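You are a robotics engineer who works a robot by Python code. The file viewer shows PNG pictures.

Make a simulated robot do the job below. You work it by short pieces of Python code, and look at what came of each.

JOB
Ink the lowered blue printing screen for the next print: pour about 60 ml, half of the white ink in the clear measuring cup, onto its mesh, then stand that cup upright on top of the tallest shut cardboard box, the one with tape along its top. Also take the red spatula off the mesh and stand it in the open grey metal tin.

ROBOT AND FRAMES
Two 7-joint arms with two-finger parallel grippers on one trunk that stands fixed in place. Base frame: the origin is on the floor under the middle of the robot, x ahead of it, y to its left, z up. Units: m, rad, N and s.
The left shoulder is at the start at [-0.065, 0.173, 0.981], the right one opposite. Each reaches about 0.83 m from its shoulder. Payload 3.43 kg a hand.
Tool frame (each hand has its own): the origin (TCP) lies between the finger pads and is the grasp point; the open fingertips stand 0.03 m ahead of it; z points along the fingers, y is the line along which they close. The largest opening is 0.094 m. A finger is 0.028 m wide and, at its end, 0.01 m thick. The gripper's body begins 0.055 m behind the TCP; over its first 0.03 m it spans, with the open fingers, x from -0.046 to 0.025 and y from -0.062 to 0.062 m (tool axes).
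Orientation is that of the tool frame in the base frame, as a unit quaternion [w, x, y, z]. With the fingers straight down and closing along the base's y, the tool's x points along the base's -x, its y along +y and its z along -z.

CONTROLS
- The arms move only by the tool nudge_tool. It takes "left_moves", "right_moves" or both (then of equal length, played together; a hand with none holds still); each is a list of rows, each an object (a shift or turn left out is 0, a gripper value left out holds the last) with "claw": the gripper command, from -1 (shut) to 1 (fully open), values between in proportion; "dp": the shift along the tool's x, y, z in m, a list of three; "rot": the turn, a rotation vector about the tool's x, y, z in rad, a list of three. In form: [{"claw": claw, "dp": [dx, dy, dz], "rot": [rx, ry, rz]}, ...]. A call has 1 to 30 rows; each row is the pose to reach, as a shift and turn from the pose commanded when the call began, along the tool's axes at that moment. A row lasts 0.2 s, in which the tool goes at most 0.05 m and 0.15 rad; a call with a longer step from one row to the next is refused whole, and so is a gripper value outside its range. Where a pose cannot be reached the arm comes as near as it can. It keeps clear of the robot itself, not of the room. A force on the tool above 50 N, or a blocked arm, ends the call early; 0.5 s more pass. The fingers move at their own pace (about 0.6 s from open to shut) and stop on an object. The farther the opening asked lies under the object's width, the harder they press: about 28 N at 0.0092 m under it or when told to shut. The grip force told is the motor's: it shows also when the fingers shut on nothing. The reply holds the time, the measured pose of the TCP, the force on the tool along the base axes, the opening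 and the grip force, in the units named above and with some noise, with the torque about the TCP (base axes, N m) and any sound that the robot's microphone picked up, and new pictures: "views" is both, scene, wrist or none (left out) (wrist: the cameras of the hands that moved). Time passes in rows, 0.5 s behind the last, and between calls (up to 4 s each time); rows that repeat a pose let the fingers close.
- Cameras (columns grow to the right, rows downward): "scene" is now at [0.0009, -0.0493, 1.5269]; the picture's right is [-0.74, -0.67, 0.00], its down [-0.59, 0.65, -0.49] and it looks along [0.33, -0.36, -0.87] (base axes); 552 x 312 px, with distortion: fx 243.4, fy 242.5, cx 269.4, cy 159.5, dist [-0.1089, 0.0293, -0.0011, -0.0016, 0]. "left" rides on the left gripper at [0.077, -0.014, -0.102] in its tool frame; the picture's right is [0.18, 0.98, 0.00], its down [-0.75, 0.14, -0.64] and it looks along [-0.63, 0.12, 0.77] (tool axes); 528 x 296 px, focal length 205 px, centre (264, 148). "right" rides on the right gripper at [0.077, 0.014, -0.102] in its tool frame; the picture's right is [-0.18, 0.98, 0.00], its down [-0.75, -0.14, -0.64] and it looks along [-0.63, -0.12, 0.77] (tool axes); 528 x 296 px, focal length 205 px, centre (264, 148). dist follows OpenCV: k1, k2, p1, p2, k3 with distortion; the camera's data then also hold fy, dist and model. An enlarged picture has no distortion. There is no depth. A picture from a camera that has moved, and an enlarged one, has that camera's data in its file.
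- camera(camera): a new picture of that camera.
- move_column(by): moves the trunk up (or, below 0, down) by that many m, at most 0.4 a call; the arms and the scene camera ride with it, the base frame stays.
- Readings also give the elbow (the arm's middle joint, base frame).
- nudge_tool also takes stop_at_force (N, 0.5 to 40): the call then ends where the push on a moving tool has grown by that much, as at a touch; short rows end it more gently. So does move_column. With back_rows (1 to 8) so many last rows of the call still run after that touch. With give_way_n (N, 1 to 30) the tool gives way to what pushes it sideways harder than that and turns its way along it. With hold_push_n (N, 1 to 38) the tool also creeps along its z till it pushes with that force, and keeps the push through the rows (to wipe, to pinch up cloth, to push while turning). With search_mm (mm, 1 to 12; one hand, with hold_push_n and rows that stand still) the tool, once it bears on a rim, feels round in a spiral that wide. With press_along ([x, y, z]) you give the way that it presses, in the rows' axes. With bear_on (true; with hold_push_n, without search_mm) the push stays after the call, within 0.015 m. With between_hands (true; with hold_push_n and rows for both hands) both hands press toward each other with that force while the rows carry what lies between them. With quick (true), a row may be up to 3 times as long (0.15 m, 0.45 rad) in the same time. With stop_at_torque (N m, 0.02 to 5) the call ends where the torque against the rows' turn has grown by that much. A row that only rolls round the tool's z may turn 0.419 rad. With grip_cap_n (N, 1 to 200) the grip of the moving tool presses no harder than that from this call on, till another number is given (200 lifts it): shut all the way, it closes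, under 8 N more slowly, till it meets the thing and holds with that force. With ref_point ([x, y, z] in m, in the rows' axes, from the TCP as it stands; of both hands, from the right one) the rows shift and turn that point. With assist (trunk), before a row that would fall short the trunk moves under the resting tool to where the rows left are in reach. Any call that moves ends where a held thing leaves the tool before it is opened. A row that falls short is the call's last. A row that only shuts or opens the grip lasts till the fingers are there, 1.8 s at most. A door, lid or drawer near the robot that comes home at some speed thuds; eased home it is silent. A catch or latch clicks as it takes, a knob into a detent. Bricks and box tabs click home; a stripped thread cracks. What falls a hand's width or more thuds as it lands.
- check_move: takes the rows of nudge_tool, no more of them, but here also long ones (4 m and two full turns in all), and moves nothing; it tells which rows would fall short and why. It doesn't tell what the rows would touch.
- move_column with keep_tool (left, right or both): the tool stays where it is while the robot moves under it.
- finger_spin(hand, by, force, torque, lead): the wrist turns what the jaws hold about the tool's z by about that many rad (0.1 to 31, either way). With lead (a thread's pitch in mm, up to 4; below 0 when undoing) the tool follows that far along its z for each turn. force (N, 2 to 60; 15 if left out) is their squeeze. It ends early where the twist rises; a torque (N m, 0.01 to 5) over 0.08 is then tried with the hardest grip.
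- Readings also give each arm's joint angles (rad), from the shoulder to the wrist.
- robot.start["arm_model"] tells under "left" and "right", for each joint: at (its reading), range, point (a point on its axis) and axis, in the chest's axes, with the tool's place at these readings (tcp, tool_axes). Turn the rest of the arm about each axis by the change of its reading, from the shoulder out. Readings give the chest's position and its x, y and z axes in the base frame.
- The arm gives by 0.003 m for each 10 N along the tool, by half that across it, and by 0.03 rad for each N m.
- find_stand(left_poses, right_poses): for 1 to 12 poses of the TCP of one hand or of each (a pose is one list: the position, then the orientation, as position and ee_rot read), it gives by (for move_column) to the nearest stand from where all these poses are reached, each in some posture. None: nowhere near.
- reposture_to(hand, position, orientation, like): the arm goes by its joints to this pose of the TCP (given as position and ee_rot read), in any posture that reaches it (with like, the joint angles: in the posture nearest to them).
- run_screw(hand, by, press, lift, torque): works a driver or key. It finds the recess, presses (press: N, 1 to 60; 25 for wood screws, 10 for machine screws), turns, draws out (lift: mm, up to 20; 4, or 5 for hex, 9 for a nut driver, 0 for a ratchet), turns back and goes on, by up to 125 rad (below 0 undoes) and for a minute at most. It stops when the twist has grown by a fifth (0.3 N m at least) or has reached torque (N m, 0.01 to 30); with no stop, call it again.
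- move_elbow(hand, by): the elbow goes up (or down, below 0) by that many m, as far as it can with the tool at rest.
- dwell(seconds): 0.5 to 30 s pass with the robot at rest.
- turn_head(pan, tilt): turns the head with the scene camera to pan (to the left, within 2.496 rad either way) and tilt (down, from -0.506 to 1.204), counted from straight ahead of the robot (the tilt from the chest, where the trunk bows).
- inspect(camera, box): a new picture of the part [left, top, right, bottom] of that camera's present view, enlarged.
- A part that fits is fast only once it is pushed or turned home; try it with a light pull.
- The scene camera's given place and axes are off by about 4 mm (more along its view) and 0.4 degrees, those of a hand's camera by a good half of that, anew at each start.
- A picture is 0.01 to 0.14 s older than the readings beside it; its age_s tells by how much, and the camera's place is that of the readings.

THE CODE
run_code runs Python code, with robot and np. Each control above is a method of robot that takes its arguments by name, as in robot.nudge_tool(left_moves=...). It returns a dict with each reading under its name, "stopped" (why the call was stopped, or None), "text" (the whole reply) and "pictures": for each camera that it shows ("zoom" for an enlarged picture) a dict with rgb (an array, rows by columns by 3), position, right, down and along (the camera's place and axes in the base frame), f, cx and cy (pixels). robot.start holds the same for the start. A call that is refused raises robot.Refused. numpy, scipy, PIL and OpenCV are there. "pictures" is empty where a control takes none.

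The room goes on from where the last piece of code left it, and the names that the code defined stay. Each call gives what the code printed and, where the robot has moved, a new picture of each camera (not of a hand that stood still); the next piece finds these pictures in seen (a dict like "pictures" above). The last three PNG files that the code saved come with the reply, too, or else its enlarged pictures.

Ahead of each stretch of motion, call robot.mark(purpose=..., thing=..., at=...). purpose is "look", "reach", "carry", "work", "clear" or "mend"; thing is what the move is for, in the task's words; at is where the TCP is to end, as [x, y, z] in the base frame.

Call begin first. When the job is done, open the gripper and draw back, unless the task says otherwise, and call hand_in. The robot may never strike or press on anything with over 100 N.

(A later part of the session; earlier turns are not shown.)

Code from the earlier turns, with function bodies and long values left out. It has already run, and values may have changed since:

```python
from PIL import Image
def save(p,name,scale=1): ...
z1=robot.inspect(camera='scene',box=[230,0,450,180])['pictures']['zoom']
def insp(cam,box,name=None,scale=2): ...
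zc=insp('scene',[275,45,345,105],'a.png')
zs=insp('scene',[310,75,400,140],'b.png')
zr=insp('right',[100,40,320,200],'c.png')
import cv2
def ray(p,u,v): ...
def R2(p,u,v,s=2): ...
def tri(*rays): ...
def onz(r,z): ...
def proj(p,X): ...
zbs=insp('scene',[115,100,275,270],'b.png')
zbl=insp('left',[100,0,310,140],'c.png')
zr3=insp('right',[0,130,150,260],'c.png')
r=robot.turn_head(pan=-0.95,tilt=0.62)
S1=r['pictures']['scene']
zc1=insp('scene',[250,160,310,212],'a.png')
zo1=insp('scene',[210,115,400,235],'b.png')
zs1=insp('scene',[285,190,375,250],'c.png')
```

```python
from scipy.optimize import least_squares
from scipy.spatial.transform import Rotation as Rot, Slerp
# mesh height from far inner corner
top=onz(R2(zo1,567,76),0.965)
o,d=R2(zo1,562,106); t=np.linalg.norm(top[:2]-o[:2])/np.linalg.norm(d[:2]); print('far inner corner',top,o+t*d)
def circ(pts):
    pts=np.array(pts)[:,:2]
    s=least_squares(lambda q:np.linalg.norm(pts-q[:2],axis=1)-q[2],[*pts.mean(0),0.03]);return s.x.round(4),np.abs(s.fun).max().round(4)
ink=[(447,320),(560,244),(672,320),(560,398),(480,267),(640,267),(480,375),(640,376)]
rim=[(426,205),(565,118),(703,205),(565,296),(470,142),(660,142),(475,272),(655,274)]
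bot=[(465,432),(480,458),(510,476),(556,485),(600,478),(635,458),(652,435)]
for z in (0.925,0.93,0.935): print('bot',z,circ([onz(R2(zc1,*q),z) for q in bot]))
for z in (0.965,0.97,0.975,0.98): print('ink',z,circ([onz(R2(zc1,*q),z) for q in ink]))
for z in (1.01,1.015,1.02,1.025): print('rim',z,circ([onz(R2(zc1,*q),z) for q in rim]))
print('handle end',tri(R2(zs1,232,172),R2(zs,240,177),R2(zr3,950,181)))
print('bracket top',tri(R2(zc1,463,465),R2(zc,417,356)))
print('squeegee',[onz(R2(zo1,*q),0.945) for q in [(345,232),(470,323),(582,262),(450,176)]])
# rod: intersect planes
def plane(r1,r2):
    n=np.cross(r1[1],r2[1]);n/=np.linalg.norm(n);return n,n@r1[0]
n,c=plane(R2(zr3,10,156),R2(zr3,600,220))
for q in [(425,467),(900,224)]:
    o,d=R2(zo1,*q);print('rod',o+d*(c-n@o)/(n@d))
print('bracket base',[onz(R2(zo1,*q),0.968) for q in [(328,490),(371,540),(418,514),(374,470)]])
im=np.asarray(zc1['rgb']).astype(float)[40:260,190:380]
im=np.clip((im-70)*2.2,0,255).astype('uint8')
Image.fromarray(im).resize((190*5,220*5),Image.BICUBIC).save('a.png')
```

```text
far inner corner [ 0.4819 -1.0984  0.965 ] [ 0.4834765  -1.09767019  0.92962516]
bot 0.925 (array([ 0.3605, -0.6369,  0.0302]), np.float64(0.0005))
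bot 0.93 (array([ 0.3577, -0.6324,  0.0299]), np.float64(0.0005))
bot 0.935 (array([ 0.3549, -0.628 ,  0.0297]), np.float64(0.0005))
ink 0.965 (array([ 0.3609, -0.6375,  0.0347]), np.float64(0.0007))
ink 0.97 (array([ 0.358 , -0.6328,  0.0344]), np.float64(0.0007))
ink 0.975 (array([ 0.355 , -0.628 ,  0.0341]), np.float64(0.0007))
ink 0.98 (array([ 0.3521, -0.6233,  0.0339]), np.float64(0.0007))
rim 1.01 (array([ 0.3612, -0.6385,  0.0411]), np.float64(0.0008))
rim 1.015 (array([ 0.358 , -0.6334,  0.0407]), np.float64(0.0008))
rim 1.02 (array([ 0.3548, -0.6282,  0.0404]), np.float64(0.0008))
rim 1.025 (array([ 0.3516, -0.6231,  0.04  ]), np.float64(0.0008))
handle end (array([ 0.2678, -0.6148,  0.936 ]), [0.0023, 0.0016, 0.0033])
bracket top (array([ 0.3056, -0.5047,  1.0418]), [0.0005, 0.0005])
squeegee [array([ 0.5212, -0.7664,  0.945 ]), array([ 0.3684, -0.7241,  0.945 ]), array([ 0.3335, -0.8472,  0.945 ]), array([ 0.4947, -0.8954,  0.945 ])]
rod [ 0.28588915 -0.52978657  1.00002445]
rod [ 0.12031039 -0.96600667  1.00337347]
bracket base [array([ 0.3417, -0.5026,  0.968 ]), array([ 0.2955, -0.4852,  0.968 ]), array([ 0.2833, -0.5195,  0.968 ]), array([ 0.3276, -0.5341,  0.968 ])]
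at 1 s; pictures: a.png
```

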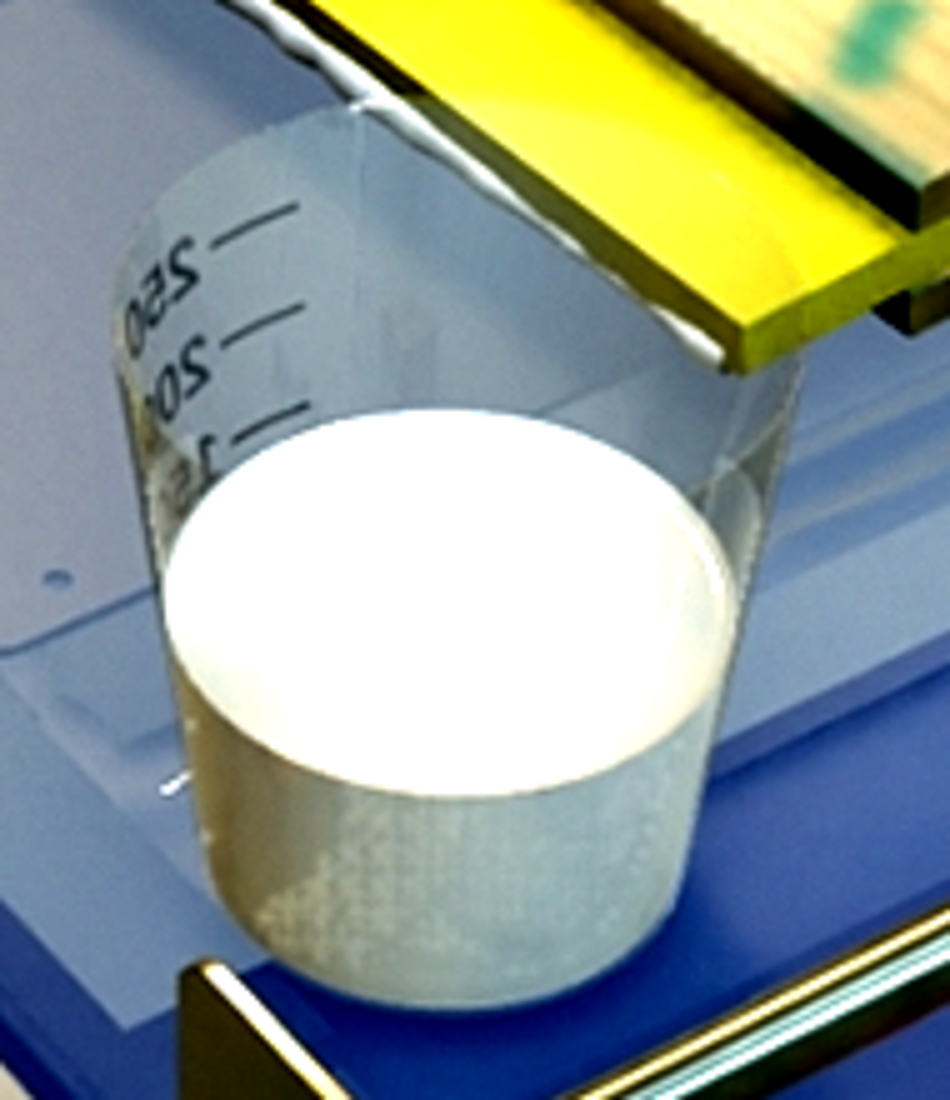

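```python
AM=robot.start['arm_model']['right']
CP=np.array(robot.start['chest position']);CA=np.array(robot.start['chest axes']).T
lim=np.array(AM['range']);q_at=np.array(AM['at']);PT=np.array(AM['point']);AX=np.array(AM['axis']);AX/=np.linalg.norm(AX,axis=1)[:,None]
def fk(q,full=False):
    R=np.eye(3);t=np.zeros(3);pts=[];axs=[]
    for i in range(7):
        pts.append(CP+CA@(R@PT[i]+t));axs.append(CA@R@AX[i])
        Ri=cv2.Rodrigues(AX[i]*(q[i]-q_at[i]))[0]
        t=R@(PT[i]-Ri@PT[i])+t;R=R@Ri
    p=CP+CA@(R@np.array(AM['tcp'])+t);Rt=CA@R@np.array(AM['tool_axes']).T
    return (p,Rt,np.array(pts),np.array(axs)) if full else (p,Rt)
q0=np.array(robot.start['right_joint angles']);print(fk(q0))
def ik(p,R,q,it=60,w=0.03):
    q=q.copy();mid=lim.mean(1);half=(lim[:,1]-lim[:,0])/2
    for k in range(it):
        pp,RR,pts,axs=fk(q,True)
        e=np.r_[p-pp,0.25*Rot.from_matrix(R@RR.T).as_rotvec()]
        J=np.vstack([np.cross(axs,pp-pts).T,0.25*axs.T])
        Ji=J.T@np.linalg.inv(J@J.T+1e-4*np.eye(6))
        dq=Ji@e-(np.eye(7)-Ji@J)@(w*((q-mid)/half)**5)*(k<it-8)
        dq*=min(1,0.3/np.abs(dq).max()+1e-9)
        q=np.clip(q+dq,lim[:,0]+.02,lim[:,1]-.02)
    return q,np.linalg.norm(e)
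def toolR(az,pitch,camup):
    a,b=np.radians([az,pitch]);z=np.array([np.cos(a)*np.cos(b),np.sin(a)*np.cos(b),-np.sin(b)])
    y=np.array([-np.sin(a),np.cos(a),0])*(-1 if camup else 1)
    return np.stack([np.cross(y,z),y,z],1)
# retained volume against tilt
def retained(th,rb=0.029,rt=0.0397,H=0.0835,head=0):
    h=np.linspace(0,H,600);r=rb+(rt-rb)*h/H;t=np.radians(th)
    x0=np.clip((rt-(H-h)/np.tan(t)-head/np.sin(t))/r,-1,1)
    return np.trapezoid(r*r*(np.arccos(x0)-x0*np.sqrt(1-x0**2)),h)*1e6
print([(a,round(retained(a))) for a in range(44,74,2)])
CUP=np.array([0.3577,-0.6324,0.930])
rng=np.random.default_rng(0)
for camup in (0,1):
  for az in (-110,-90,-70,-45,-20,0):
    for pitch in (45,):
        R=toolR(az,pitch,camup);sols=[]
        for j5,j6,j7 in [(0,1,0),(0,1,2.5),(0,1,-2.5),(2,-1,0),(-2,-1,0)]:
            s=q0.copy();s[4:]=j5,j6,j7
            q,e=ik(CUP+[0,0,.06],R,s)
            if e<1e-3 and not any(np.abs(q-x).max()<0.8 for x in sols): sols.append(q)
        print(camup,az,pitch)
        for q in sols: print('    ',q.round(2),fk(q,True)[2][3].round(2))
```

```text
(array([ 0.02081576, -0.43179549,  1.18186281]), array([[-9.99954133e-01,  7.79123884e-04,  1.47181143e-04],
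       [ 8.05700482e-04,  9.99999759e-01, -1.93973651e-04],
       [-1.47363530e-04, -2.28131208e-04, -9.99954347e-01]]))
[(44, 153), (46, 143), (48, 133), (50, 123), (52, 112), (54, 101), (56, 90), (58, 80), (60, 70), (62, 61), (64, 52), (66, 44), (68, 36), (70, 29), (72, 22)]
0 -110 45
     [ 0.65  0.59  0.37  0.87 -1.26  1.44  1.64] [ 0.14 -0.37  1.15]
     [ 0.67  0.6   0.41  0.87  1.85 -1.45 -1.49] [ 0.14 -0.37  1.15]
0 -90 45
     [ 1.13  0.54  1.03  1.23 -1.57  1.31  1.56] [ 0.07 -0.41  1.16]
     [ 0.76  0.4   0.38  1.23  1.9  -1.08 -1.62] [ 0.09 -0.36  1.19]
0 -70 45
     [ 1.26  0.35  0.91  1.42 -1.37  0.86  1.33] [ 0.04 -0.38  1.21]
     [ 0.87  0.27  0.36  1.42  1.99 -0.71 -1.88] [ 0.06 -0.35  1.22]
0 -45 45
     [ 0.94  0.19  0.24  1.5  -0.46  0.34  0.3 ] [ 0.04 -0.35  1.24]
0 -20 45
     [ 0.54  0.26 -0.44  1.39  0.85  0.63 -1.18] [ 0.06 -0.34  1.23]
     [-1.35 -0.62 -1.63  1.39 -0.83  0.62 -0.08] [-0.04 -0.44  1.16]
     [ 1.02  0.24  0.16  1.39 -2.58 -0.55  2.13] [ 0.04 -0.36  1.22]
0 0 45
     [ 0.47  0.44 -0.81  1.16  1.17  1.12 -1.54] [ 0.1  -0.36  1.19]
     [ 1.04  0.36  0.11  1.16  0.71  0.92 -1.37] [ 0.05 -0.39  1.2 ]
     [ 1.7   0.75  1.53  1.16  2.57 -0.88  2.47] [-0.03 -0.46  1.12]
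     [ 1.03  0.36  0.1   1.16 -2.43 -0.92  1.77] [ 0.05 -0.39  1.2 ]
1 -110 45
     [ 0.57  0.58  0.21  0.87 -1.16  1.39 -1.51] [ 0.14 -0.36  1.15]
     [ 0.75  0.63  0.61  0.87  1.73 -1.51  1.66] [ 0.13 -0.38  1.14]
1 -90 45
     [ 0.65  0.38  0.21  1.23 -1.17  1.04 -1.64] [ 0.1  -0.35  1.2 ]
     [ 0.87  0.42  0.55  1.23  1.82 -1.13  1.54] [ 0.09 -0.37  1.19]
1 -70 45
     [ 0.67  0.25  0.09  1.42 -1.06  0.66 -1.92] [ 0.07 -0.34  1.23]
     [ 0.9   0.27  0.4   1.42  1.97 -0.72  1.26] [ 0.06 -0.36  1.22]
1 -45 45
     [ 0.18  0.23 -0.69  1.5   0.22  0.32  2.91] [ 0.07 -0.32  1.24]
     [ 1.02  0.2   0.34  1.5  -0.52  0.35 -2.79] [ 0.04 -0.35  1.23]
     [ 1.05  0.2   0.37  1.5   2.6  -0.35  0.36] [ 0.04 -0.35  1.23]
     [-0.04  0.3  -1.    1.5  -2.58 -0.35 -0.5 ] [ 0.09 -0.3   1.24]
1 -20 45
     [1.1  0.24 0.27 1.39 0.51 0.54 2.17] [ 0.03 -0.37  1.22]
     [ 1.76  0.51  1.34  1.39  2.59 -0.55 -0.24] [-0.03 -0.43  1.18]
     [ 0.7   0.24 -0.24  1.39 -2.39 -0.6  -1.13] [ 0.05 -0.35  1.23]
1 0 45
     [1.11 0.36 0.21 1.16 0.65 0.9  1.8 ] [ 0.04 -0.39  1.2 ]
     [ 1.7   0.74  1.51  1.16  2.6  -0.87 -0.68] [-0.03 -0.46  1.13]
     [ 0.71  0.38 -0.4   1.16 -2.18 -1.01 -1.48] [ 0.08 -0.37  1.2 ]
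at 1 s; pictures: none, as the robot has not moved
```

```python
from PIL import ImageDraw
F0=np.array([0.056,-0.390,0]);e1=np.array([0.648,-0.246,0]);e1/=np.linalg.norm(e1);e2=np.array([e1[1],-e1[0],0])
def uv(p): p=np.array(p,float);return np.stack([(p-F0)@e1,(p-F0)@e2,p[...,2]],-1).round(4)
def xy(u,v,z): return F0+u*e1+v*e2+[0,0,z]
def onplane(r,n,pt): o,d=r;return o+d*((np.array(pt)-o)@n)/(d@n)
print('bracket top',uv(onplane(R2(zc1,463,465),e2,xy(0,0.04,0))),'thumb',uv(onplane(R2(zc1,425,546),e2,xy(0,0.018,0))))
print('knob',[uv(onplane(R2(zr,220,145),e1,xy(u,0,0))) for u in (0.015,0.02,0.025)])
print('screw foot',[uv(onplane(R2(zr,305,95),e1,xy(u,0,0))) for u in (0.015,0.02,0.025)])
zh=insp('scene',[330,110,450,290])
im=Image.fromarray(zh['rgb']).resize((1104,630),Image.LANCZOS);dr=ImageDraw.Draw(im)
p,R=fk(q0)
for z in (0.03,-0.055,-0.085,-0.12,-0.16,-0.2):
    for x,c in((-0.046,'red'),(0,'white'),(-0.08,'yellow'),(0.025,'cyan')):
        u,v=proj(zh,p+R@[x,0,z])*2;dr.ellipse([u-2,v-2,u+2,v+2],fill=c)
u,v=proj(zh,p+R@[0.077,0.014,-0.102])*2;dr.ellipse([u-4,v-4,u+4,v+4],fill='magenta')
im.save('a.png')
zl=insp('scene',[0,160,160,312],'b.png')
zk=insp('right',[0,0,260,130],'c.png')
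```

```text
bracket top [0.3041 0.04   1.0052] thumb [0.2895 0.018  0.9997]
knob [array([0.015 , 0.1977, 1.0666]), array([0.02  , 0.2037, 1.0567]), array([0.025 , 0.2098, 1.0467])]
screw foot [array([0.015 , 0.1932, 1.0203]), array([0.02  , 0.199 , 1.0082]), array([0.025 , 0.2049, 0.9962])]
at 1 s; pictures: a.png, b.png, c.png
```

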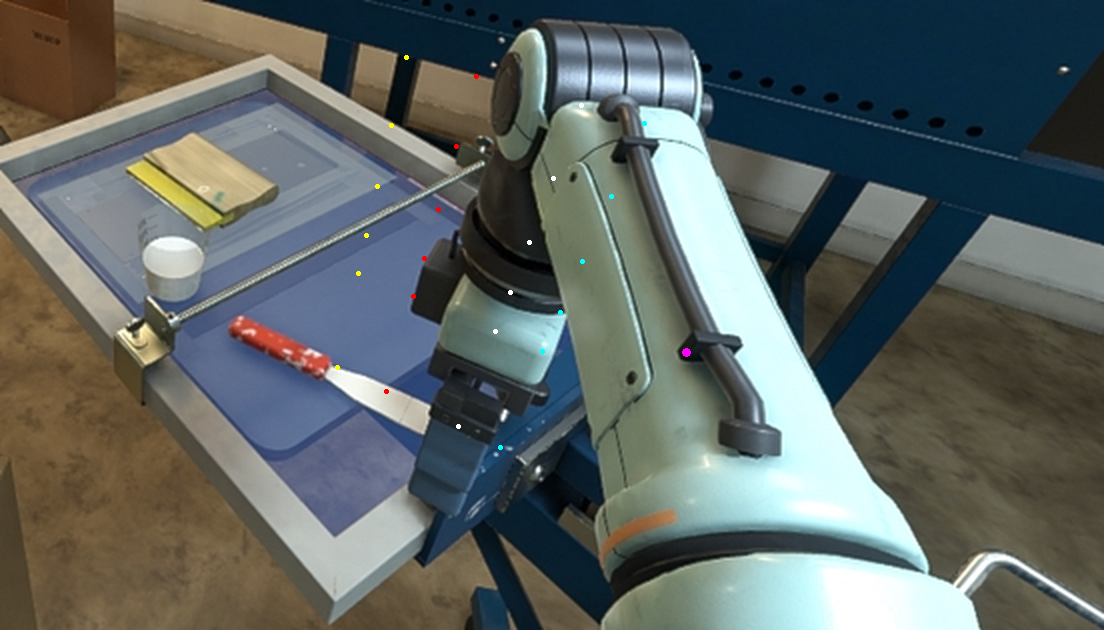

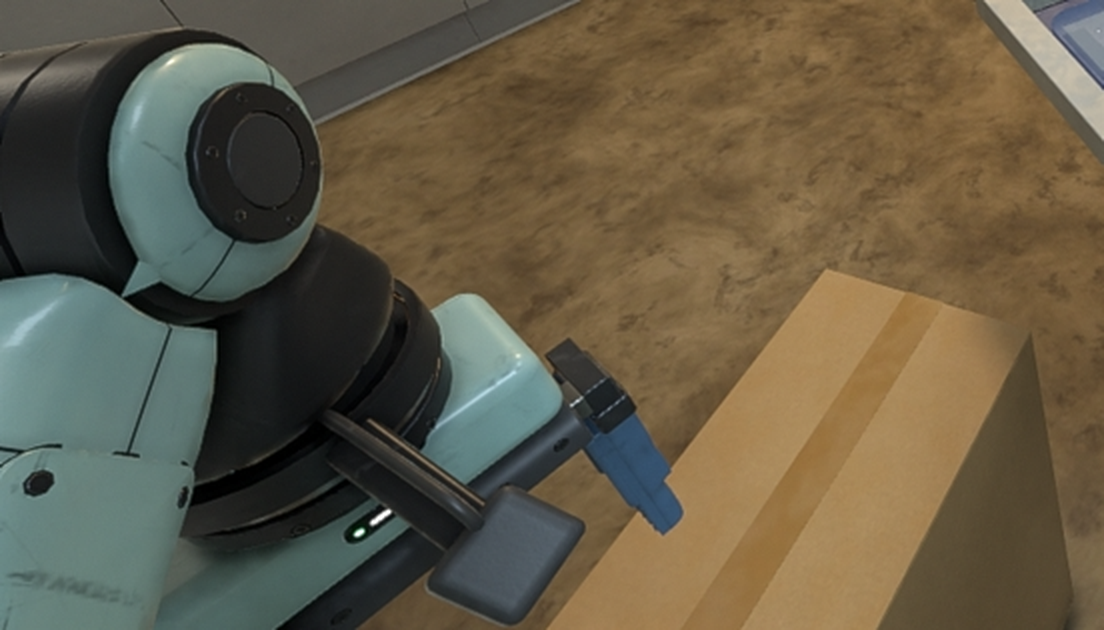

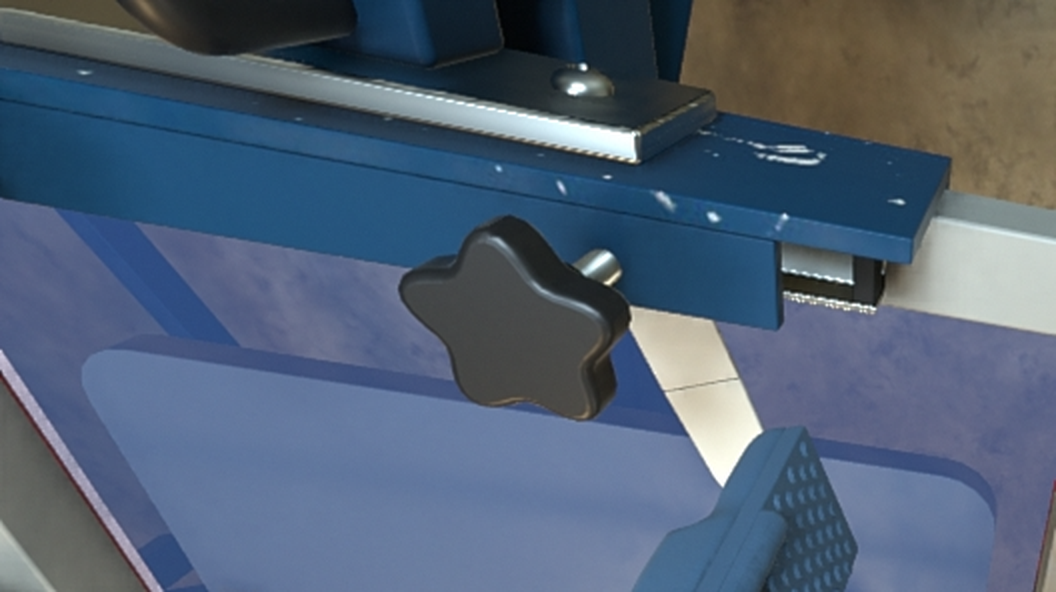

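```python
def boxpts(lo,hi,n=4): return np.array(np.meshgrid(*[np.linspace(a,b,max(2,int((b-a)/0.012)+1)) for a,b in zip(lo,hi)])).reshape(3,-1).T
def cylpts(r0,r1,z0,z1):
    n=max(2,int(abs(z1-z0)/0.01)+1)
    return np.array([[r*np.cos(a),r*np.sin(a),z] for r,z in zip(np.linspace(r0,r1,n),np.linspace(z0,z1,n)) for a in np.linspace(0,2*np.pi,24,endpoint=False)])
def handpts(w):
    return np.vstack([boxpts([-.025,-.064,-.11],[.025,.064,-.055]),boxpts([-.047,-.03,-.105],[-.025,.03,-.058]),cylpts(.042,.048,-.11,-.25),
      boxpts([.055,-.008,-.125],[.102,.036,-.088]),boxpts([-.014,w/2,-.0],[.014,w/2+.01,.03]),boxpts([-.014,-w/2-.01,0],[.014,-w/2,.03]),boxpts([-.014,w/2,-.055],[.014,w/2+.017,0]),boxpts([-.014,-w/2-.017,-.055],[.014,-w/2,0])])
def dbox(P,lo,hi):
    d=np.maximum(np.array(lo)-P,P-np.array(hi));return (np.linalg.norm(np.maximum(d,0),axis=1)+np.minimum(d.max(1),0)).min()
OBS={'rod':([.256,.04,.985],[.272,.51,1.005]),'bracket':([.255,-.005,.93],[.307,.052,1.006]),'frameL':([0,0,.93],[.693,.036,.966]),'frameN':([0,0,.93],[.036,.55,.966]),'frameR':([0,.514,.93],[.693,.55,.966]),
 'clamp':([-.02,.09,.92],[.04,.46,1.025]),'knob1':([-.02,.165,1.0],[.05,.235,1.075]),'knob2':([-.02,.315,1.0],[.05,.385,1.075]),'head':([-.3,.17,.9],[-.02,.38,1.13]),'squeegee':([.405,.18,.93],[.59,.335,.957]),'mesh':([0,0,.9],[.693,.55,.930])}
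def clear(P,skip=()):
    U=uv(P);d={k:round(float(dbox(U,*v)),3) for k,v in OBS.items() if k not in skip};return sorted(d.items(),key=lambda x:x[1])[:2]
CUPP=cylpts(.03,.0407,0,.0855)
Rg=toolR(-90,45,1);Pg=CUP+[0,0,.052]-0.008*Rg[:,2]
print('grasp',Pg,clear(Pg+handpts(.094)@Rg.T))
s=q0.copy();s[4:]=-1,1,-1.6
qg,e=ik(Pg,Rg,s);print(qg.round(2),e)
def pourpose(beta,psi,th,lip,cup0=CUP,Pg=Pg,Rg=Rg,az=-90):
    a=np.radians(az-beta);d=np.array([np.cos(a),np.sin(a),0])
    l0=cup0+[0,0,.0855]+.0407*d
    Q=Rot.from_euler('z',psi-(az-beta),degrees=True)*Rot.from_rotvec(np.cross([0,0,1],d)*np.radians(th))
    return lip+Q.apply(Pg-l0),Q.as_matrix()@Rg,lip+Q.apply(cup0+CUPP-l0)
for beta in (50,70,90):
  for psi in (-130,-150,-170,-190,-210):
    for (u,v,z) in [(.16,.35,1.005)]:
        p,R,C=pourpose(beta,psi,63,xy(u,v,z));q,e=ik(p,R,qg)
        p2,R2_,C2=pourpose(beta,psi,40,xy(u,v,z+.025))
        print(beta,psi,q.round(2),round(e,3),clear(p+handpts(.078)@R.T),clear(C),'|',clear(np.vstack([C2,p2+handpts(.078)@R2_.T]))[0])
```

```text
grasp [ 0.3577     -0.62674315  0.98765685] [('bracket', 0.001), ('rod', 0.015)]
[ 0.84  0.4   0.51  1.25 -1.31  1.12 -1.58] 1.771480732440103e-16
50 -130 [ 1.92  0.53  0.72  0.86  0.5   1.36 -2.93] 0.0 [('knob2', 0.0), ('head', 0.031)] [('rod', 0.036), ('mesh', 0.046)] | ('knob2', 0.022)
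50 -150 [ 1.89  0.34  0.54  1.14  0.68  1.04 -2.79] 0.0 [('knob2', 0.011), ('head', 0.036)] [('rod', 0.012), ('mesh', 0.046)] | ('rod', 0.014)
50 -170 [ 1.81  0.23  0.49  1.28  0.64  0.75 -2.47] 0.0 [('knob2', 0.009), ('rod', 0.034)] [('rod', -0.0), ('mesh', 0.046)] | ('rod', -0.002)
50 -190 [ 1.68  0.2   0.44  1.32  0.25  0.54 -1.85] 0.0 [('knob2', 0.007), ('rod', 0.034)] [('rod', -0.0), ('mesh', 0.046)] | ('rod', -0.003)
50 -210 [ 1.48  0.23  0.33  1.24 -0.36  0.57 -1.02] 0.0 [('knob2', 0.021), ('rod', 0.038)] [('rod', -0.001), ('mesh', 0.046)] | ('rod', -0.003)
70 -130 [ 2.22  0.91  1.68  0.99 -0.12  1.18 -2.96] 0.0 [('head', -0.014), ('knob2', -0.008)] [('rod', 0.036), ('mesh', 0.046)] | ('knob2', -0.003)
70 -150 [ 2.23  0.66  1.61  1.43  0.27  0.71 -2.95] 0.188 [('head', -0.015), ('knob2', -0.003)] [('rod', 0.012), ('mesh', 0.046)] | ('rod', 0.014)
70 -170 [ 2.23  0.28  1.11  1.51  0.98  0.51 -2.98] 0.087 [('head', -0.006), ('knob2', 0.002)] [('rod', 0.0), ('mesh', 0.046)] | ('rod', -0.002)
70 -190 [ 2.23  1.07  2.09  1.57 -1.89  0.91 -0.94] 0.002 [('knob2', 0.002), ('knob1', 0.02)] [('rod', -0.001), ('mesh', 0.046)] | ('rod', -0.003)
70 -210 [ 1.37  0.15  0.19  1.51 -1.04  0.21 -0.56] 0.0 [('knob2', 0.012), ('rod', 0.042)] [('rod', -0.0), ('mesh', 0.046)] | ('rod', -0.003)
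90 -130 [ 2.08  1.3   2.24  0.98 -0.64  1.29 -2.98] 0.012 [('knob2', -0.031), ('head', -0.031)] [('rod', 0.037), ('mesh', 0.046)] | ('head', -0.014)
90 -150 [ 2.23  0.71  1.47  1.38  0.61  0.75 -2.98] 0.186 [('head', -0.049), ('knob2', -0.029)] [('rod', 0.012), ('mesh', 0.046)] | ('head', -0.01)
90 -170 [ 1.63  0.21  0.12  1.61 -1.36 -0.87 -0.86] 0.0 [('head', -0.032), ('knob1', -0.007)] [('rod', -0.001), ('mesh', 0.046)] | ('rod', -0.001)
90 -190 [ 1.45  0.14  0.07  1.71 -0.89 -0.5  -1.13] 0.0 [('knob1', -0.02), ('knob2', -0.006)] [('rod', -0.003), ('mesh', 0.046)] | ('rod', -0.005)
90 -210 [ 1.59  0.15  0.41  1.69 -2.71  0.34  0.82] 0.0 [('knob1', 0.001), ('knob2', 0.005)] [('rod', -0.002), ('mesh', 0.046)] | ('rod', -0.005)
at 1 s; pictures: none, as the robot has not moved
```

```python
for az in (-90,-100,-110):
  for pit in (42,45,48):
    R=toolR(az,pit,1);P=CUP+[0,0,.053]-0.008*R[:,2]
    q,e=ik(P,R,qg);print(az,pit,clear(P+handpts(.094)@R.T),q.round(2))
AZ=-100
Rg=toolR(AZ,45,1);Pg=CUP+[0,0,.053]-0.008*Rg[:,2];qg,e=ik(Pg,Rg,qg)
for beta in (50,65,80):
  for psi in (-110,-125,-140,-155):
    for (u,v,z) in [(.318,.26,1.01)]:
        p,R,C=pourpose(beta,psi,63,xy(u,v,z),CUP,Pg,Rg,AZ);q,e=ik(p,R,qg)
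        p2,R2_,C2=pourpose(beta,psi,40,xy(u,v,z+.025),CUP,Pg,Rg,AZ)
        print(beta,psi,q.round(2),round(e,3),clear(p+handpts(.078)@R.T),clear(C),'|',clear(np.vstack([C2,p2+handpts(.078)@R2_.T]))[0])
for (x,y) in [(0.55,-0.30),(0.56,-0.26)]:
  for az in (-30,-45,-60,-75,-90):
    R=toolR(az,45,1);P=np.array([x,y,.683+.053])-.008*R[:,2];q,e=ik(P,R,qg);print(x,y,az,q.round(2),round(e,3),fk(q,True)[2][[3,5]].round(2).tolist())
```

```text
-90 42 [('bracket', 0.0), ('rod', 0.014)] [ 0.81  0.39  0.47  1.29 -1.36  1.1  -1.52]
-90 45 [('bracket', 0.002), ('rod', 0.015)] [ 0.83  0.4   0.49  1.25 -1.3   1.11 -1.59]
-90 48 [('bracket', 0.006), ('rod', 0.017)] [ 0.84  0.41  0.51  1.2  -1.23  1.13 -1.65]
-100 42 [('bracket', 0.011), ('rod', 0.021)] [ 0.72  0.48  0.43  1.14 -1.35  1.28 -1.46]
-100 45 [('bracket', 0.015), ('rod', 0.022)] [ 0.74  0.49  0.45  1.1  -1.29  1.28 -1.52]
-100 48 [('bracket', 0.016), ('rod', 0.023)] [ 0.75  0.49  0.47  1.05 -1.24  1.29 -1.57]
-110 42 [('bracket', 0.005), ('frameL', 0.026)] [ 0.64  0.59  0.38  0.93 -1.33  1.45 -1.44]
-110 45 [('bracket', 0.007), ('mesh', 0.027)] [ 0.65  0.59  0.4   0.89 -1.28  1.45 -1.48]
-110 48 [('bracket', 0.01), ('mesh', 0.027)] [ 0.67  0.6   0.41  0.85 -1.24  1.46 -1.52]
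50 -110 [ 1.47  0.76  1.14  0.45 -0.16  1.54 -2.72] 0.018 [('rod', -0.002), ('mesh', 0.051)] [('rod', 0.014), ('mesh', 0.051)] | ('rod', 0.007)
50 -125 [ 1.51  0.68  1.02  0.58 -0.05  1.31 -2.55] 0.0 [('rod', 0.005), ('mesh', 0.051)] [('rod', 0.025), ('mesh', 0.051)] | ('rod', 0.01)
50 -140 [ 1.61  0.54  0.99  0.87 -0.02  1.   -2.32] 0.0 [('rod', 0.014), ('mesh', 0.051)] [('rod', 0.028), ('squeegee', 0.041)] | ('rod', 0.02)
50 -155 [ 1.58  0.45  0.9   1.   -0.08  0.79 -2.03] 0.0 [('rod', 0.018), ('mesh', 0.051)] [('rod', 0.033), ('squeegee', 0.033)] | ('rod', 0.031)
65 -110 [ 1.47  0.84  1.2   0.36 -0.06  1.55 -2.97] 0.008 [('rod', -0.001), ('mesh', 0.048)] [('rod', 0.014), ('mesh', 0.051)] | ('rod', 0.008)
65 -125 [ 1.73  0.7   1.25  0.82  0.03  1.11 -2.82] 0.0 [('rod', 0.001), ('mesh', 0.048)] [('rod', 0.025), ('mesh', 0.051)] | ('rod', 0.011)
65 -140 [ 1.84  0.58  1.25  1.08  0.06  0.76 -2.63] 0.0 [('rod', 0.006), ('mesh', 0.048)] [('rod', 0.028), ('squeegee', 0.041)] | ('rod', 0.017)
65 -155 [ 1.84  0.46  1.16  1.22  0.01  0.5  -2.35] 0.0 [('rod', 0.011), ('mesh', 0.048)] [('rod', 0.033), ('squeegee', 0.033)] | ('rod', 0.026)
80 -110 [ 1.5   1.    1.85  0.35 -0.52  1.57 -2.98] 0.046 [('rod', -0.004), ('mesh', 0.046)] [('rod', 0.014), ('mesh', 0.051)] | ('rod', 0.012)
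80 -125 [ 1.81  0.96  1.74  0.9  -0.33  1.05 -2.92] 0.0 [('rod', -0.004), ('mesh', 0.046)] [('rod', 0.025), ('mesh', 0.051)] | ('rod', 0.012)
80 -140 [ 1.96  0.82  1.62  1.19 -0.19  0.64 -2.79] 0.0 [('rod', -0.002), ('mesh', 0.046)] [('rod', 0.028), ('squeegee', 0.041)] | ('rod', 0.015)
80 -155 [ 2.01  0.68  1.54  1.35 -0.31  0.31 -2.44] 0.0 [('rod', -0.006), ('mesh', 0.046)] [('rod', 0.033), ('squeegee', 0.033)] | ('rod', 0.018)
0.55 -0.3 -30 [ 0.37  0.88  0.4   1.53 -2.13  0.73 -1.19] 0.0 [[0.21, -0.32, 1.08], [0.42, -0.22, 0.89]]
0.55 -0.3 -45 [ 0.28  0.94  0.37  1.41 -1.94  0.92 -1.13] 0.0 [[0.23, -0.29, 1.07], [0.44, -0.19, 0.89]]
0.55 -0.3 -60 [ 0.2   1.03  0.36  1.23 -1.77  1.11 -1.1 ] 0.0 [[0.24, -0.26, 1.05], [0.47, -0.17, 0.89]]
0.55 -0.3 -75 [ 0.12  1.16  0.35  0.95 -1.62  1.28 -1.1 ] 0.0 [[0.25, -0.23, 1.02], [0.51, -0.15, 0.89]]
0.55 -0.3 -90 [ 0.02  1.42  0.35  0.36 -1.51  1.48 -1.24] 0.0 [[0.26, -0.17, 0.95], [0.55, -0.15, 0.89]]
0.56 -0.26 -30 [ 0.29  0.92  0.4   1.49 -2.08  0.8  -1.2 ] 0.0 [[0.22, -0.29, 1.07], [0.43, -0.18, 0.89]]
0.56 -0.26 -45 [ 0.2   0.99  0.38  1.36 -1.91  0.98 -1.14] 0.0 [[0.24, -0.27, 1.06], [0.45, -0.15, 0.89]]
0.56 -0.26 -60 [ 0.12  1.09  0.37  1.15 -1.75  1.16 -1.11] 0.0 [[0.25, -0.24, 1.04], [0.48, -0.13, 0.89]]
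0.56 -0.26 -75 [ 0.04  1.23  0.36  0.83 -1.6   1.34 -1.13] 0.0 [[0.26, -0.2, 1.0], [0.52, -0.11, 0.89]]
0.56 -0.26 -90 [-0.08  1.56  0.36  0.1  -1.51  1.53 -1.34] 0.012 [[0.25, -0.13, 0.92], [0.55, -0.11, 0.89]]
at 1 s; pictures: none, as the robot has not moved
```

```python
def q2R(q): return Rot.from_quat([q[1],q[2],q[3],q[0]]).as_matrix()
def R2q(R): x,y,z,w=Rot.from_matrix(R).as_quat();return [float(w),float(x),float(y),float(z)]
def meas(r): return np.array(r['right_position']),q2R(r['right_ee_rot'])
CMD=list(meas(r))
def rows_of(poses,claws=None):
    p0,R0=CMD;rows=[]
    for i,(p,R) in enumerate(poses):
        row={'dp':[float(a) for a in R0.T@(p-p0)],'rot':[float(a) for a in Rot.from_matrix(R0.T@R).as_rotvec()]}
        if claws is not None:
            c=claws[i] if hasattr(claws,'__len__') else claws
            if c is not None: row['claw']=float(c)
        rows.append(row)
    return rows
def brief(r):
    print({k:r.get(k) for k in ('clock','stopped','right_position','right_ee_rot','right_force','right_moment','right_width','right_gripper_force','right_joint angles','right_elbow','chest position')})
    for l in r['text'].split('\n'):
        if not l.startswith(('clock','left_','right_position','right_ee','right_force:','right_moment:','right_width','right_gripper','right_joint','right_elbow','trunk travel','chest','head pan')): print('  >',l)
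def go(poses,claws=None,quiet=False,**kw):
    global LAST
    r=robot.nudge_tool(right_moves=rows_of(poses,claws),**kw);LAST=r
    CMD[:]=meas(r) if r['stopped'] else [poses[-1][0].copy(),poses[-1][1].copy()]
    if not quiet: brief(r)
    return r
def chk(poses): print(robot.check_move(right_moves=rows_of(poses))['text'])
def timed(f,v=0.04,w=0.12,nmin=3,ramp=0.25):
    # f(s)->(p,R); sample with eased speed
    S=np.linspace(0,1,301);Ps=[f(s) for s in S]
    c=np.r_[0,np.cumsum([max(np.linalg.norm(b[0]-a[0])/v,Rot.from_matrix(a[1].T@b[1]).magnitude()/w)+1e-9 for a,b in zip(Ps,Ps[1:])])]
    n=max(nmin,int(np.ceil(c[-1]/(1-ramp))))
    t=np.linspace(0,1,1001);sp=np.minimum(1,np.minimum(t,1-t)/ramp);pos=np.r_[0,np.cumsum((sp[1:]+sp[:-1])/2)];pos/=pos[-1]
    return [f(float(np.interp(np.interp((i+1)/n,t,pos)*c[-1],c,S))) for i in range(n)]
from math import comb
def bez(pts,R0,R1,r0=0,r1=1):
    pts=np.array(pts,float);n=len(pts)-1;rv=Rot.from_matrix(R1@R0.T).as_rotvec()
    def f(s):
        a=np.clip((s-r0)/(r1-r0),0,1)
        if (r0,r1)!=(0,1): a=a*a*(3-2*a)
        return sum(comb(n,i)*s**i*(1-s)**(n-i)*pts[i] for i in range(n+1)),Rot.from_rotvec(rv*a).as_matrix()@R0
    return f
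Ppre=Pg-0.09*Rg[:,2]
path=timed(bez([CMD[0],Ppre-0.10*Rg[:,2]+[-.04,0,0.02],Ppre],CMD[1],Rg))
print(len(path),min(clear(p+handpts(.094)@R.T)[0][1] for p,R in path))
c=robot.check_move(right_moves=rows_of(path));print(c['text'])
```

```text
18 0.024
every row is in reach
at 1 s; pictures: scene
```

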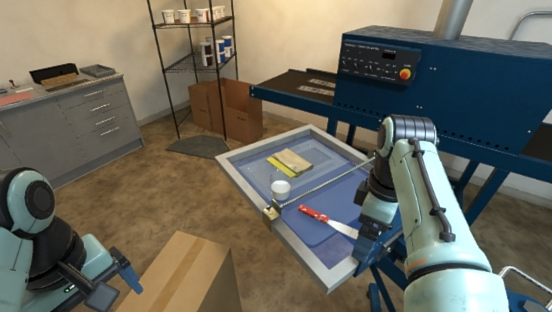

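```python
robot.mark(purpose='reach',thing='clear measuring cup',at=Pg.round(4).tolist())
r=go(path,1.0)
zw=insp('right',[150,0,410,190],'a.png')
zc2=insp('scene',[240,140,330,222],'b.png')
zs2=insp('scene',[285,180,420,270],'c.png')
```

```text
{'clock': 5.3, 'stopped': None, 'right_position': [0.3697, -0.5649, 1.0519], 'right_ee_rot': [-0.293, -0.594, 0.708, -0.245], 'right_force': [0.3, -0.3, 0.5], 'right_moment': [-0.01, 0.02, 0.0], 'right_width': 0.094, 'right_gripper_force': 0.0, 'right_joint angles': [0.653, 0.405, 0.545, 1.098, -1.307, 1.482, -1.515], 'right_elbow': [0.1056, -0.3467, 1.1984], 'chest position': [-0.0943, 0.0001, 0.9872]}
  > right joints allow a turn about the tool's z of: [4.538, -1.396]
at 5 s; pictures: scene, right, a.png, b.png, c.png
```

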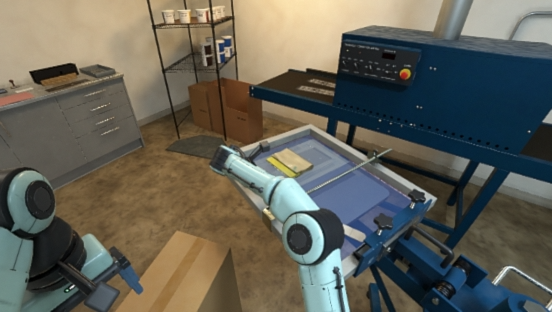

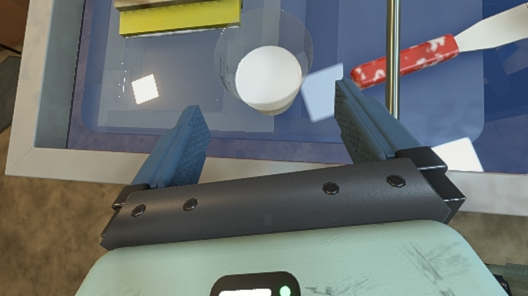

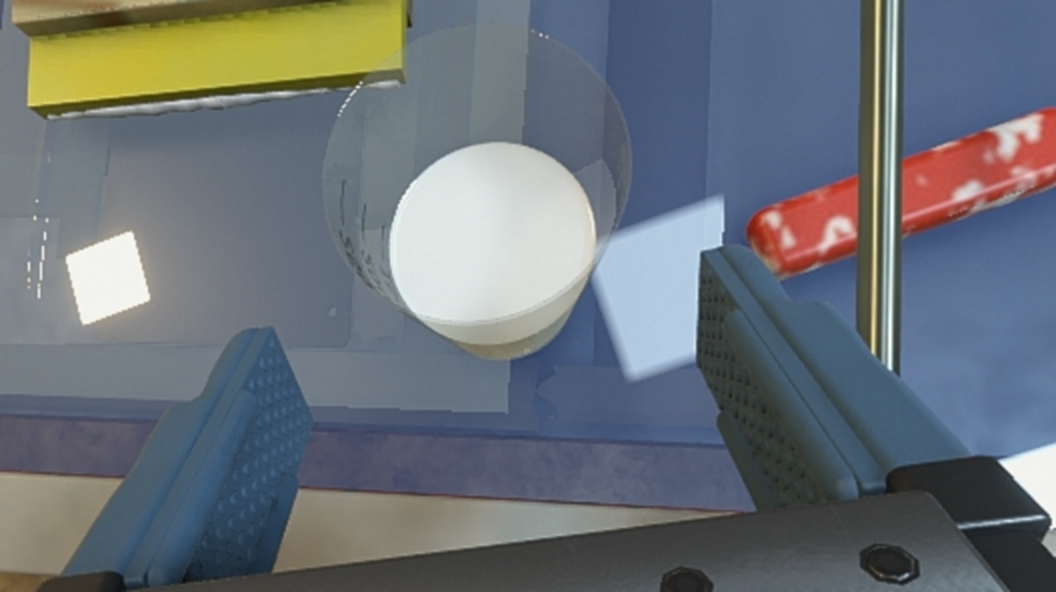

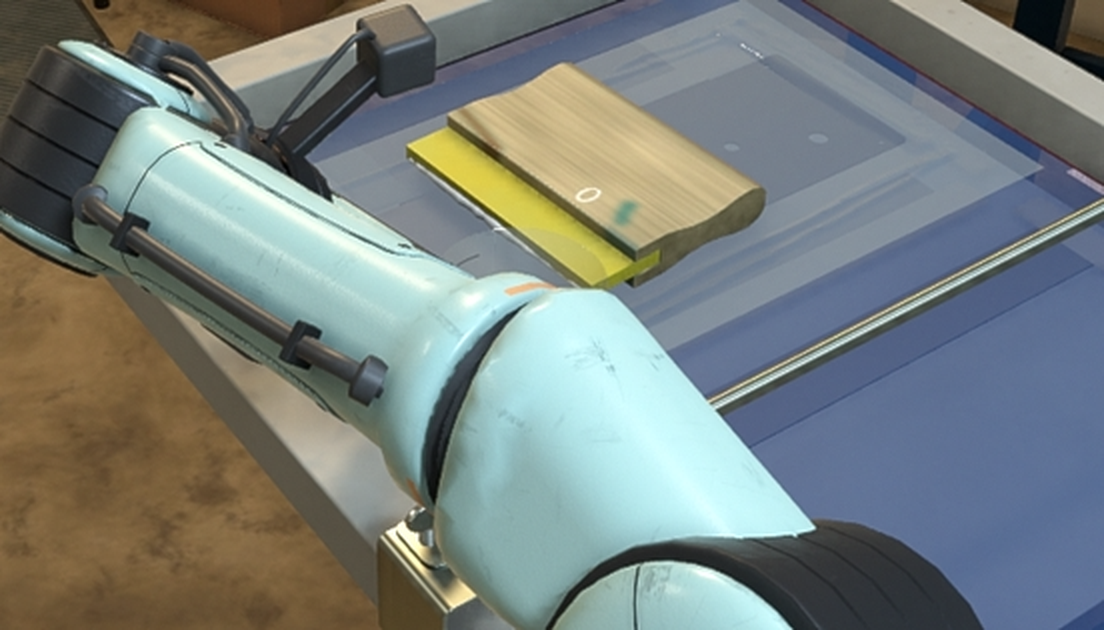

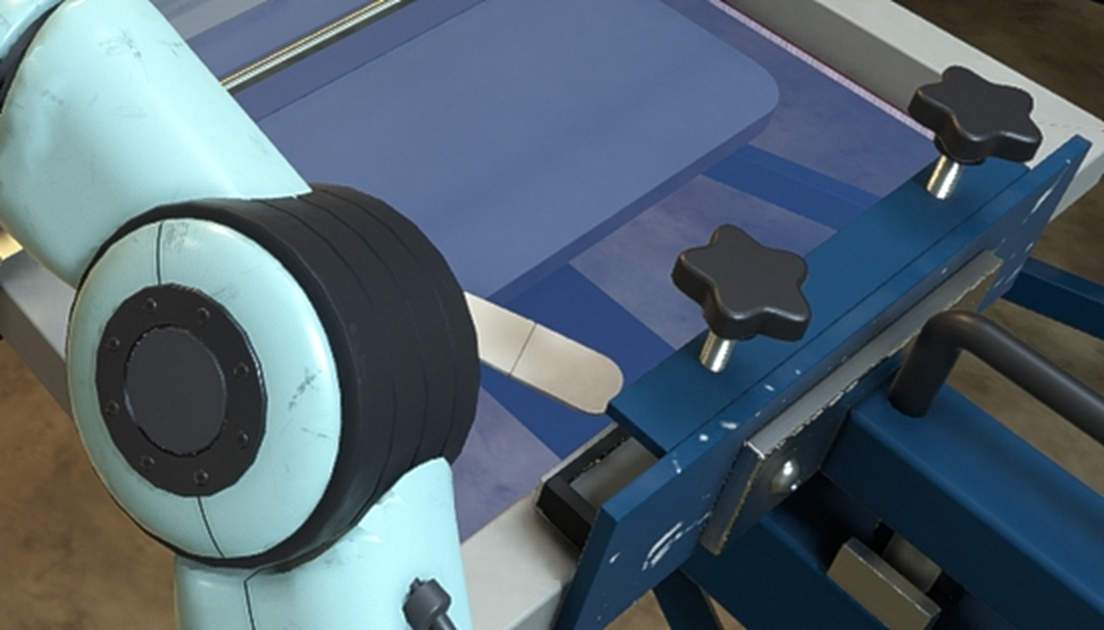

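```python
rimw=[(324,175),(632,160),(480,24),(470,323),(357,85),(540,34),(590,65),(375,290),(585,275)]
inkw=[(389,245),(596,240),(495,142),(495,346),(420,174),(568,170)]
for z in (1.012,1.0155,1.019): print('rim',z,circ([onz(R2(zw,*q),z) for q in rimw]),circ([onz(R2(zc1,*q),z) for q in rim]))
for z in (.967,.9705,.974): print('ink',z,circ([onz(R2(zw,*q),z) for q in inkw]),circ([onz(R2(zc1,*q),z) for q in ink]))
n,c=plane(R2(zw,882,5),R2(zw,877,355))
for q in [(425,467),(900,224)]:
    o,d=R2(zo1,*q);print('rod',uv(o+d*(c-n@o)/(n@d)))
t=tri(R2(zw,405,70),R2(zc1,676,211));print('squeegee corner',t,uv(t[0]))
t=tri(R2(zs2,743,275),R2(zr,220,145));print('knob',t,uv(t[0]))
t=onz(R2(zs2,620,397),.931);print('tip',t,uv(t))
zws=insp('right',[335,0,528,110],'a.png')
```

```text
rim 1.012 (array([ 0.3551, -0.6416,  0.0425]), np.float64(0.0007)) (array([ 0.3599, -0.6364,  0.041 ]), np.float64(0.0008))
rim 1.0155 (array([ 0.3552, -0.6396,  0.0416]), np.float64(0.0007)) (array([ 0.3576, -0.6328,  0.0407]), np.float64(0.0008))
rim 1.019 (array([ 0.3553, -0.6376,  0.0407]), np.float64(0.0007)) (array([ 0.3554, -0.6293,  0.0404]), np.float64(0.0008))
ink 0.967 (array([ 0.3556, -0.6407,  0.036 ]), np.float64(0.0003)) (array([ 0.3598, -0.6356,  0.0346]), np.float64(0.0007))
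ink 0.9705 (array([ 0.3557, -0.6392,  0.0354]), np.float64(0.0003)) (array([ 0.3577, -0.6323,  0.0344]), np.float64(0.0007))
ink 0.974 (array([ 0.3558, -0.6376,  0.0348]), np.float64(0.0003)) (array([ 0.3556, -0.629 ,  0.0342]), np.float64(0.0007))
rod [0.2616 0.0468 1.0039]
rod [0.2621 0.511  1.0067]
squeegee corner (array([ 0.3664, -0.72  ,  0.9523]), [0.0033, 0.0033]) [0.4073 0.1984 0.9523]
knob (array([ 1.000e-03, -5.811e-01,  1.068e+00]), [0.002, 0.002]) [0.0164 0.1982 1.068 ]
tip [ 0.0289 -0.6159  0.931 ] [0.0548 0.2208 0.931 ]
at 5 s; pictures: a.png
```

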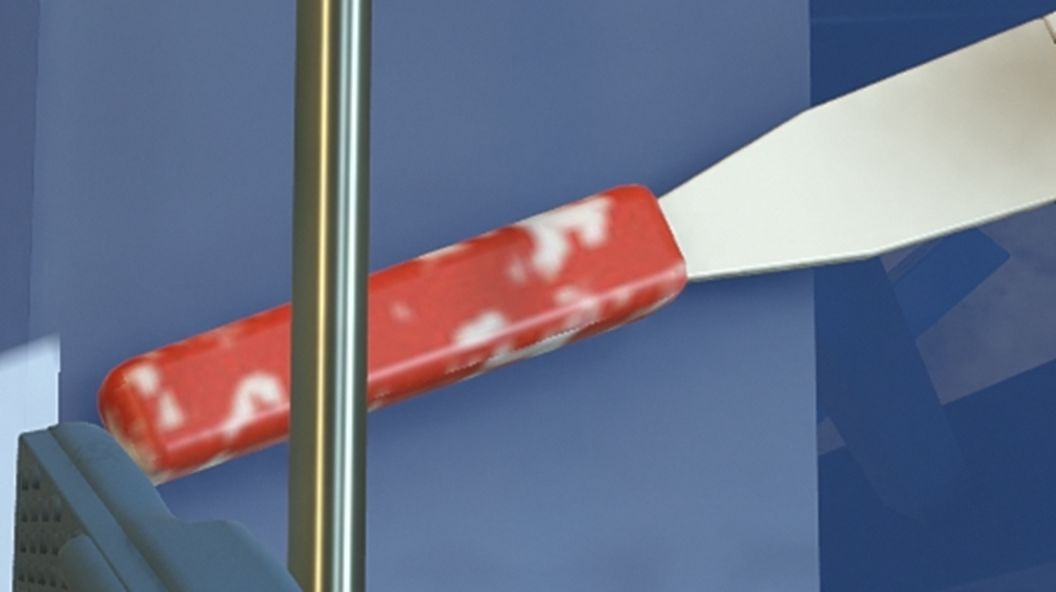

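```python
p,R=meas(r)
for X in [(.014,-.047,.03),(-.014,-.047,.03),(.014,.047,.03),(-.014,.047,.03)]: print(X,(proj(zw,p+R@X)*2+.5).round(1))
for q,y in [((272,328),-.047),((312,420),-.047),((700,253),.047),((697,360),.047)]:
    print(q,(R.T@(onplane(R2(zw,*q),R[:,2],p+.03*R[:,2])-p)).round(4))
OBS['rod']=([.254,.04,.99],[.270,.51,1.011]);OBS['bracket']=([.253,-.005,.93],[.305,.05,1.013])
CUP=np.array([0.3557,-0.636,0.932])
Pg=CUP+[0,0,.053]-0.008*Rg[:,2]
path=timed(bez([CMD[0],Pg],CMD[1],Rg),v=0.016)
print(Pg,len(path),[clear(p+handpts(.094)@R.T)[0] for p,R in path])
```

```text
(0.014, -0.047, 0.03) [278.  338.1]
(-0.014, -0.047, 0.03) [319.5 432.6]
(0.014, 0.047, 0.03) [693.1 266. ]
(-0.014, 0.047, 0.03) [689.9 375.7]
(272, 328) [ 0.0167 -0.0474  0.03  ]
(312, 420) [-0.0098 -0.0475  0.03  ]
(700, 253) [0.0166 0.0483 0.03  ]
(697, 360) [-0.0099  0.0485  0.03  ]
[ 0.3566823  -0.63042909  0.99065685] 8 [('bracket', 0.022), ('bracket', 0.023), ('bracket', 0.023), ('bracket', 0.02), ('bracket', 0.016), ('bracket', 0.014), ('bracket', 0.015), ('bracket', 0.015)]
at 5 s; pictures: none, as the robot has not moved
```

```python
CUP=np.array([0.3562,-0.6345,0.931])
Pg=CUP+[0,0,.053]-0.008*Rg[:,2]
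robot.mark(purpose='reach',thing='clear measuring cup',at=Pg.round(4).tolist())
path=timed(bez([CMD[0],Pg],CMD[1],Rg),v=0.016)
n=len(path)
r=go(path+[path[-1]]*7,[1.0]*(n+1)+[-1]*6,grip_cap_n=18)
zw=insp('right',[100,0,430,220],'a.png')
```

```text
{'clock': 8.9, 'stopped': None, 'right_position': [0.3577, -0.6286, 0.9894], 'right_ee_rot': [-0.293, -0.593, 0.709, -0.245], 'right_force': [1.3, -0.6, 3.3], 'right_moment': [0.04, 0.01, 0.04], 'right_width': 0.078, 'right_gripper_force': 15.0, 'right_joint angles': [0.764, 0.492, 0.487, 1.086, -1.309, 1.299, -1.525], 'right_elbow': [0.1072, -0.3698, 1.1688], 'chest position': [-0.0944, 0.0002, 0.9872]}
  > right_mean force: [0.3, -0.08, 0.71]
  > right joints allow a turn about the tool's z of: [4.538, -1.396]
at 9 s; pictures: scene, right, a.png
```

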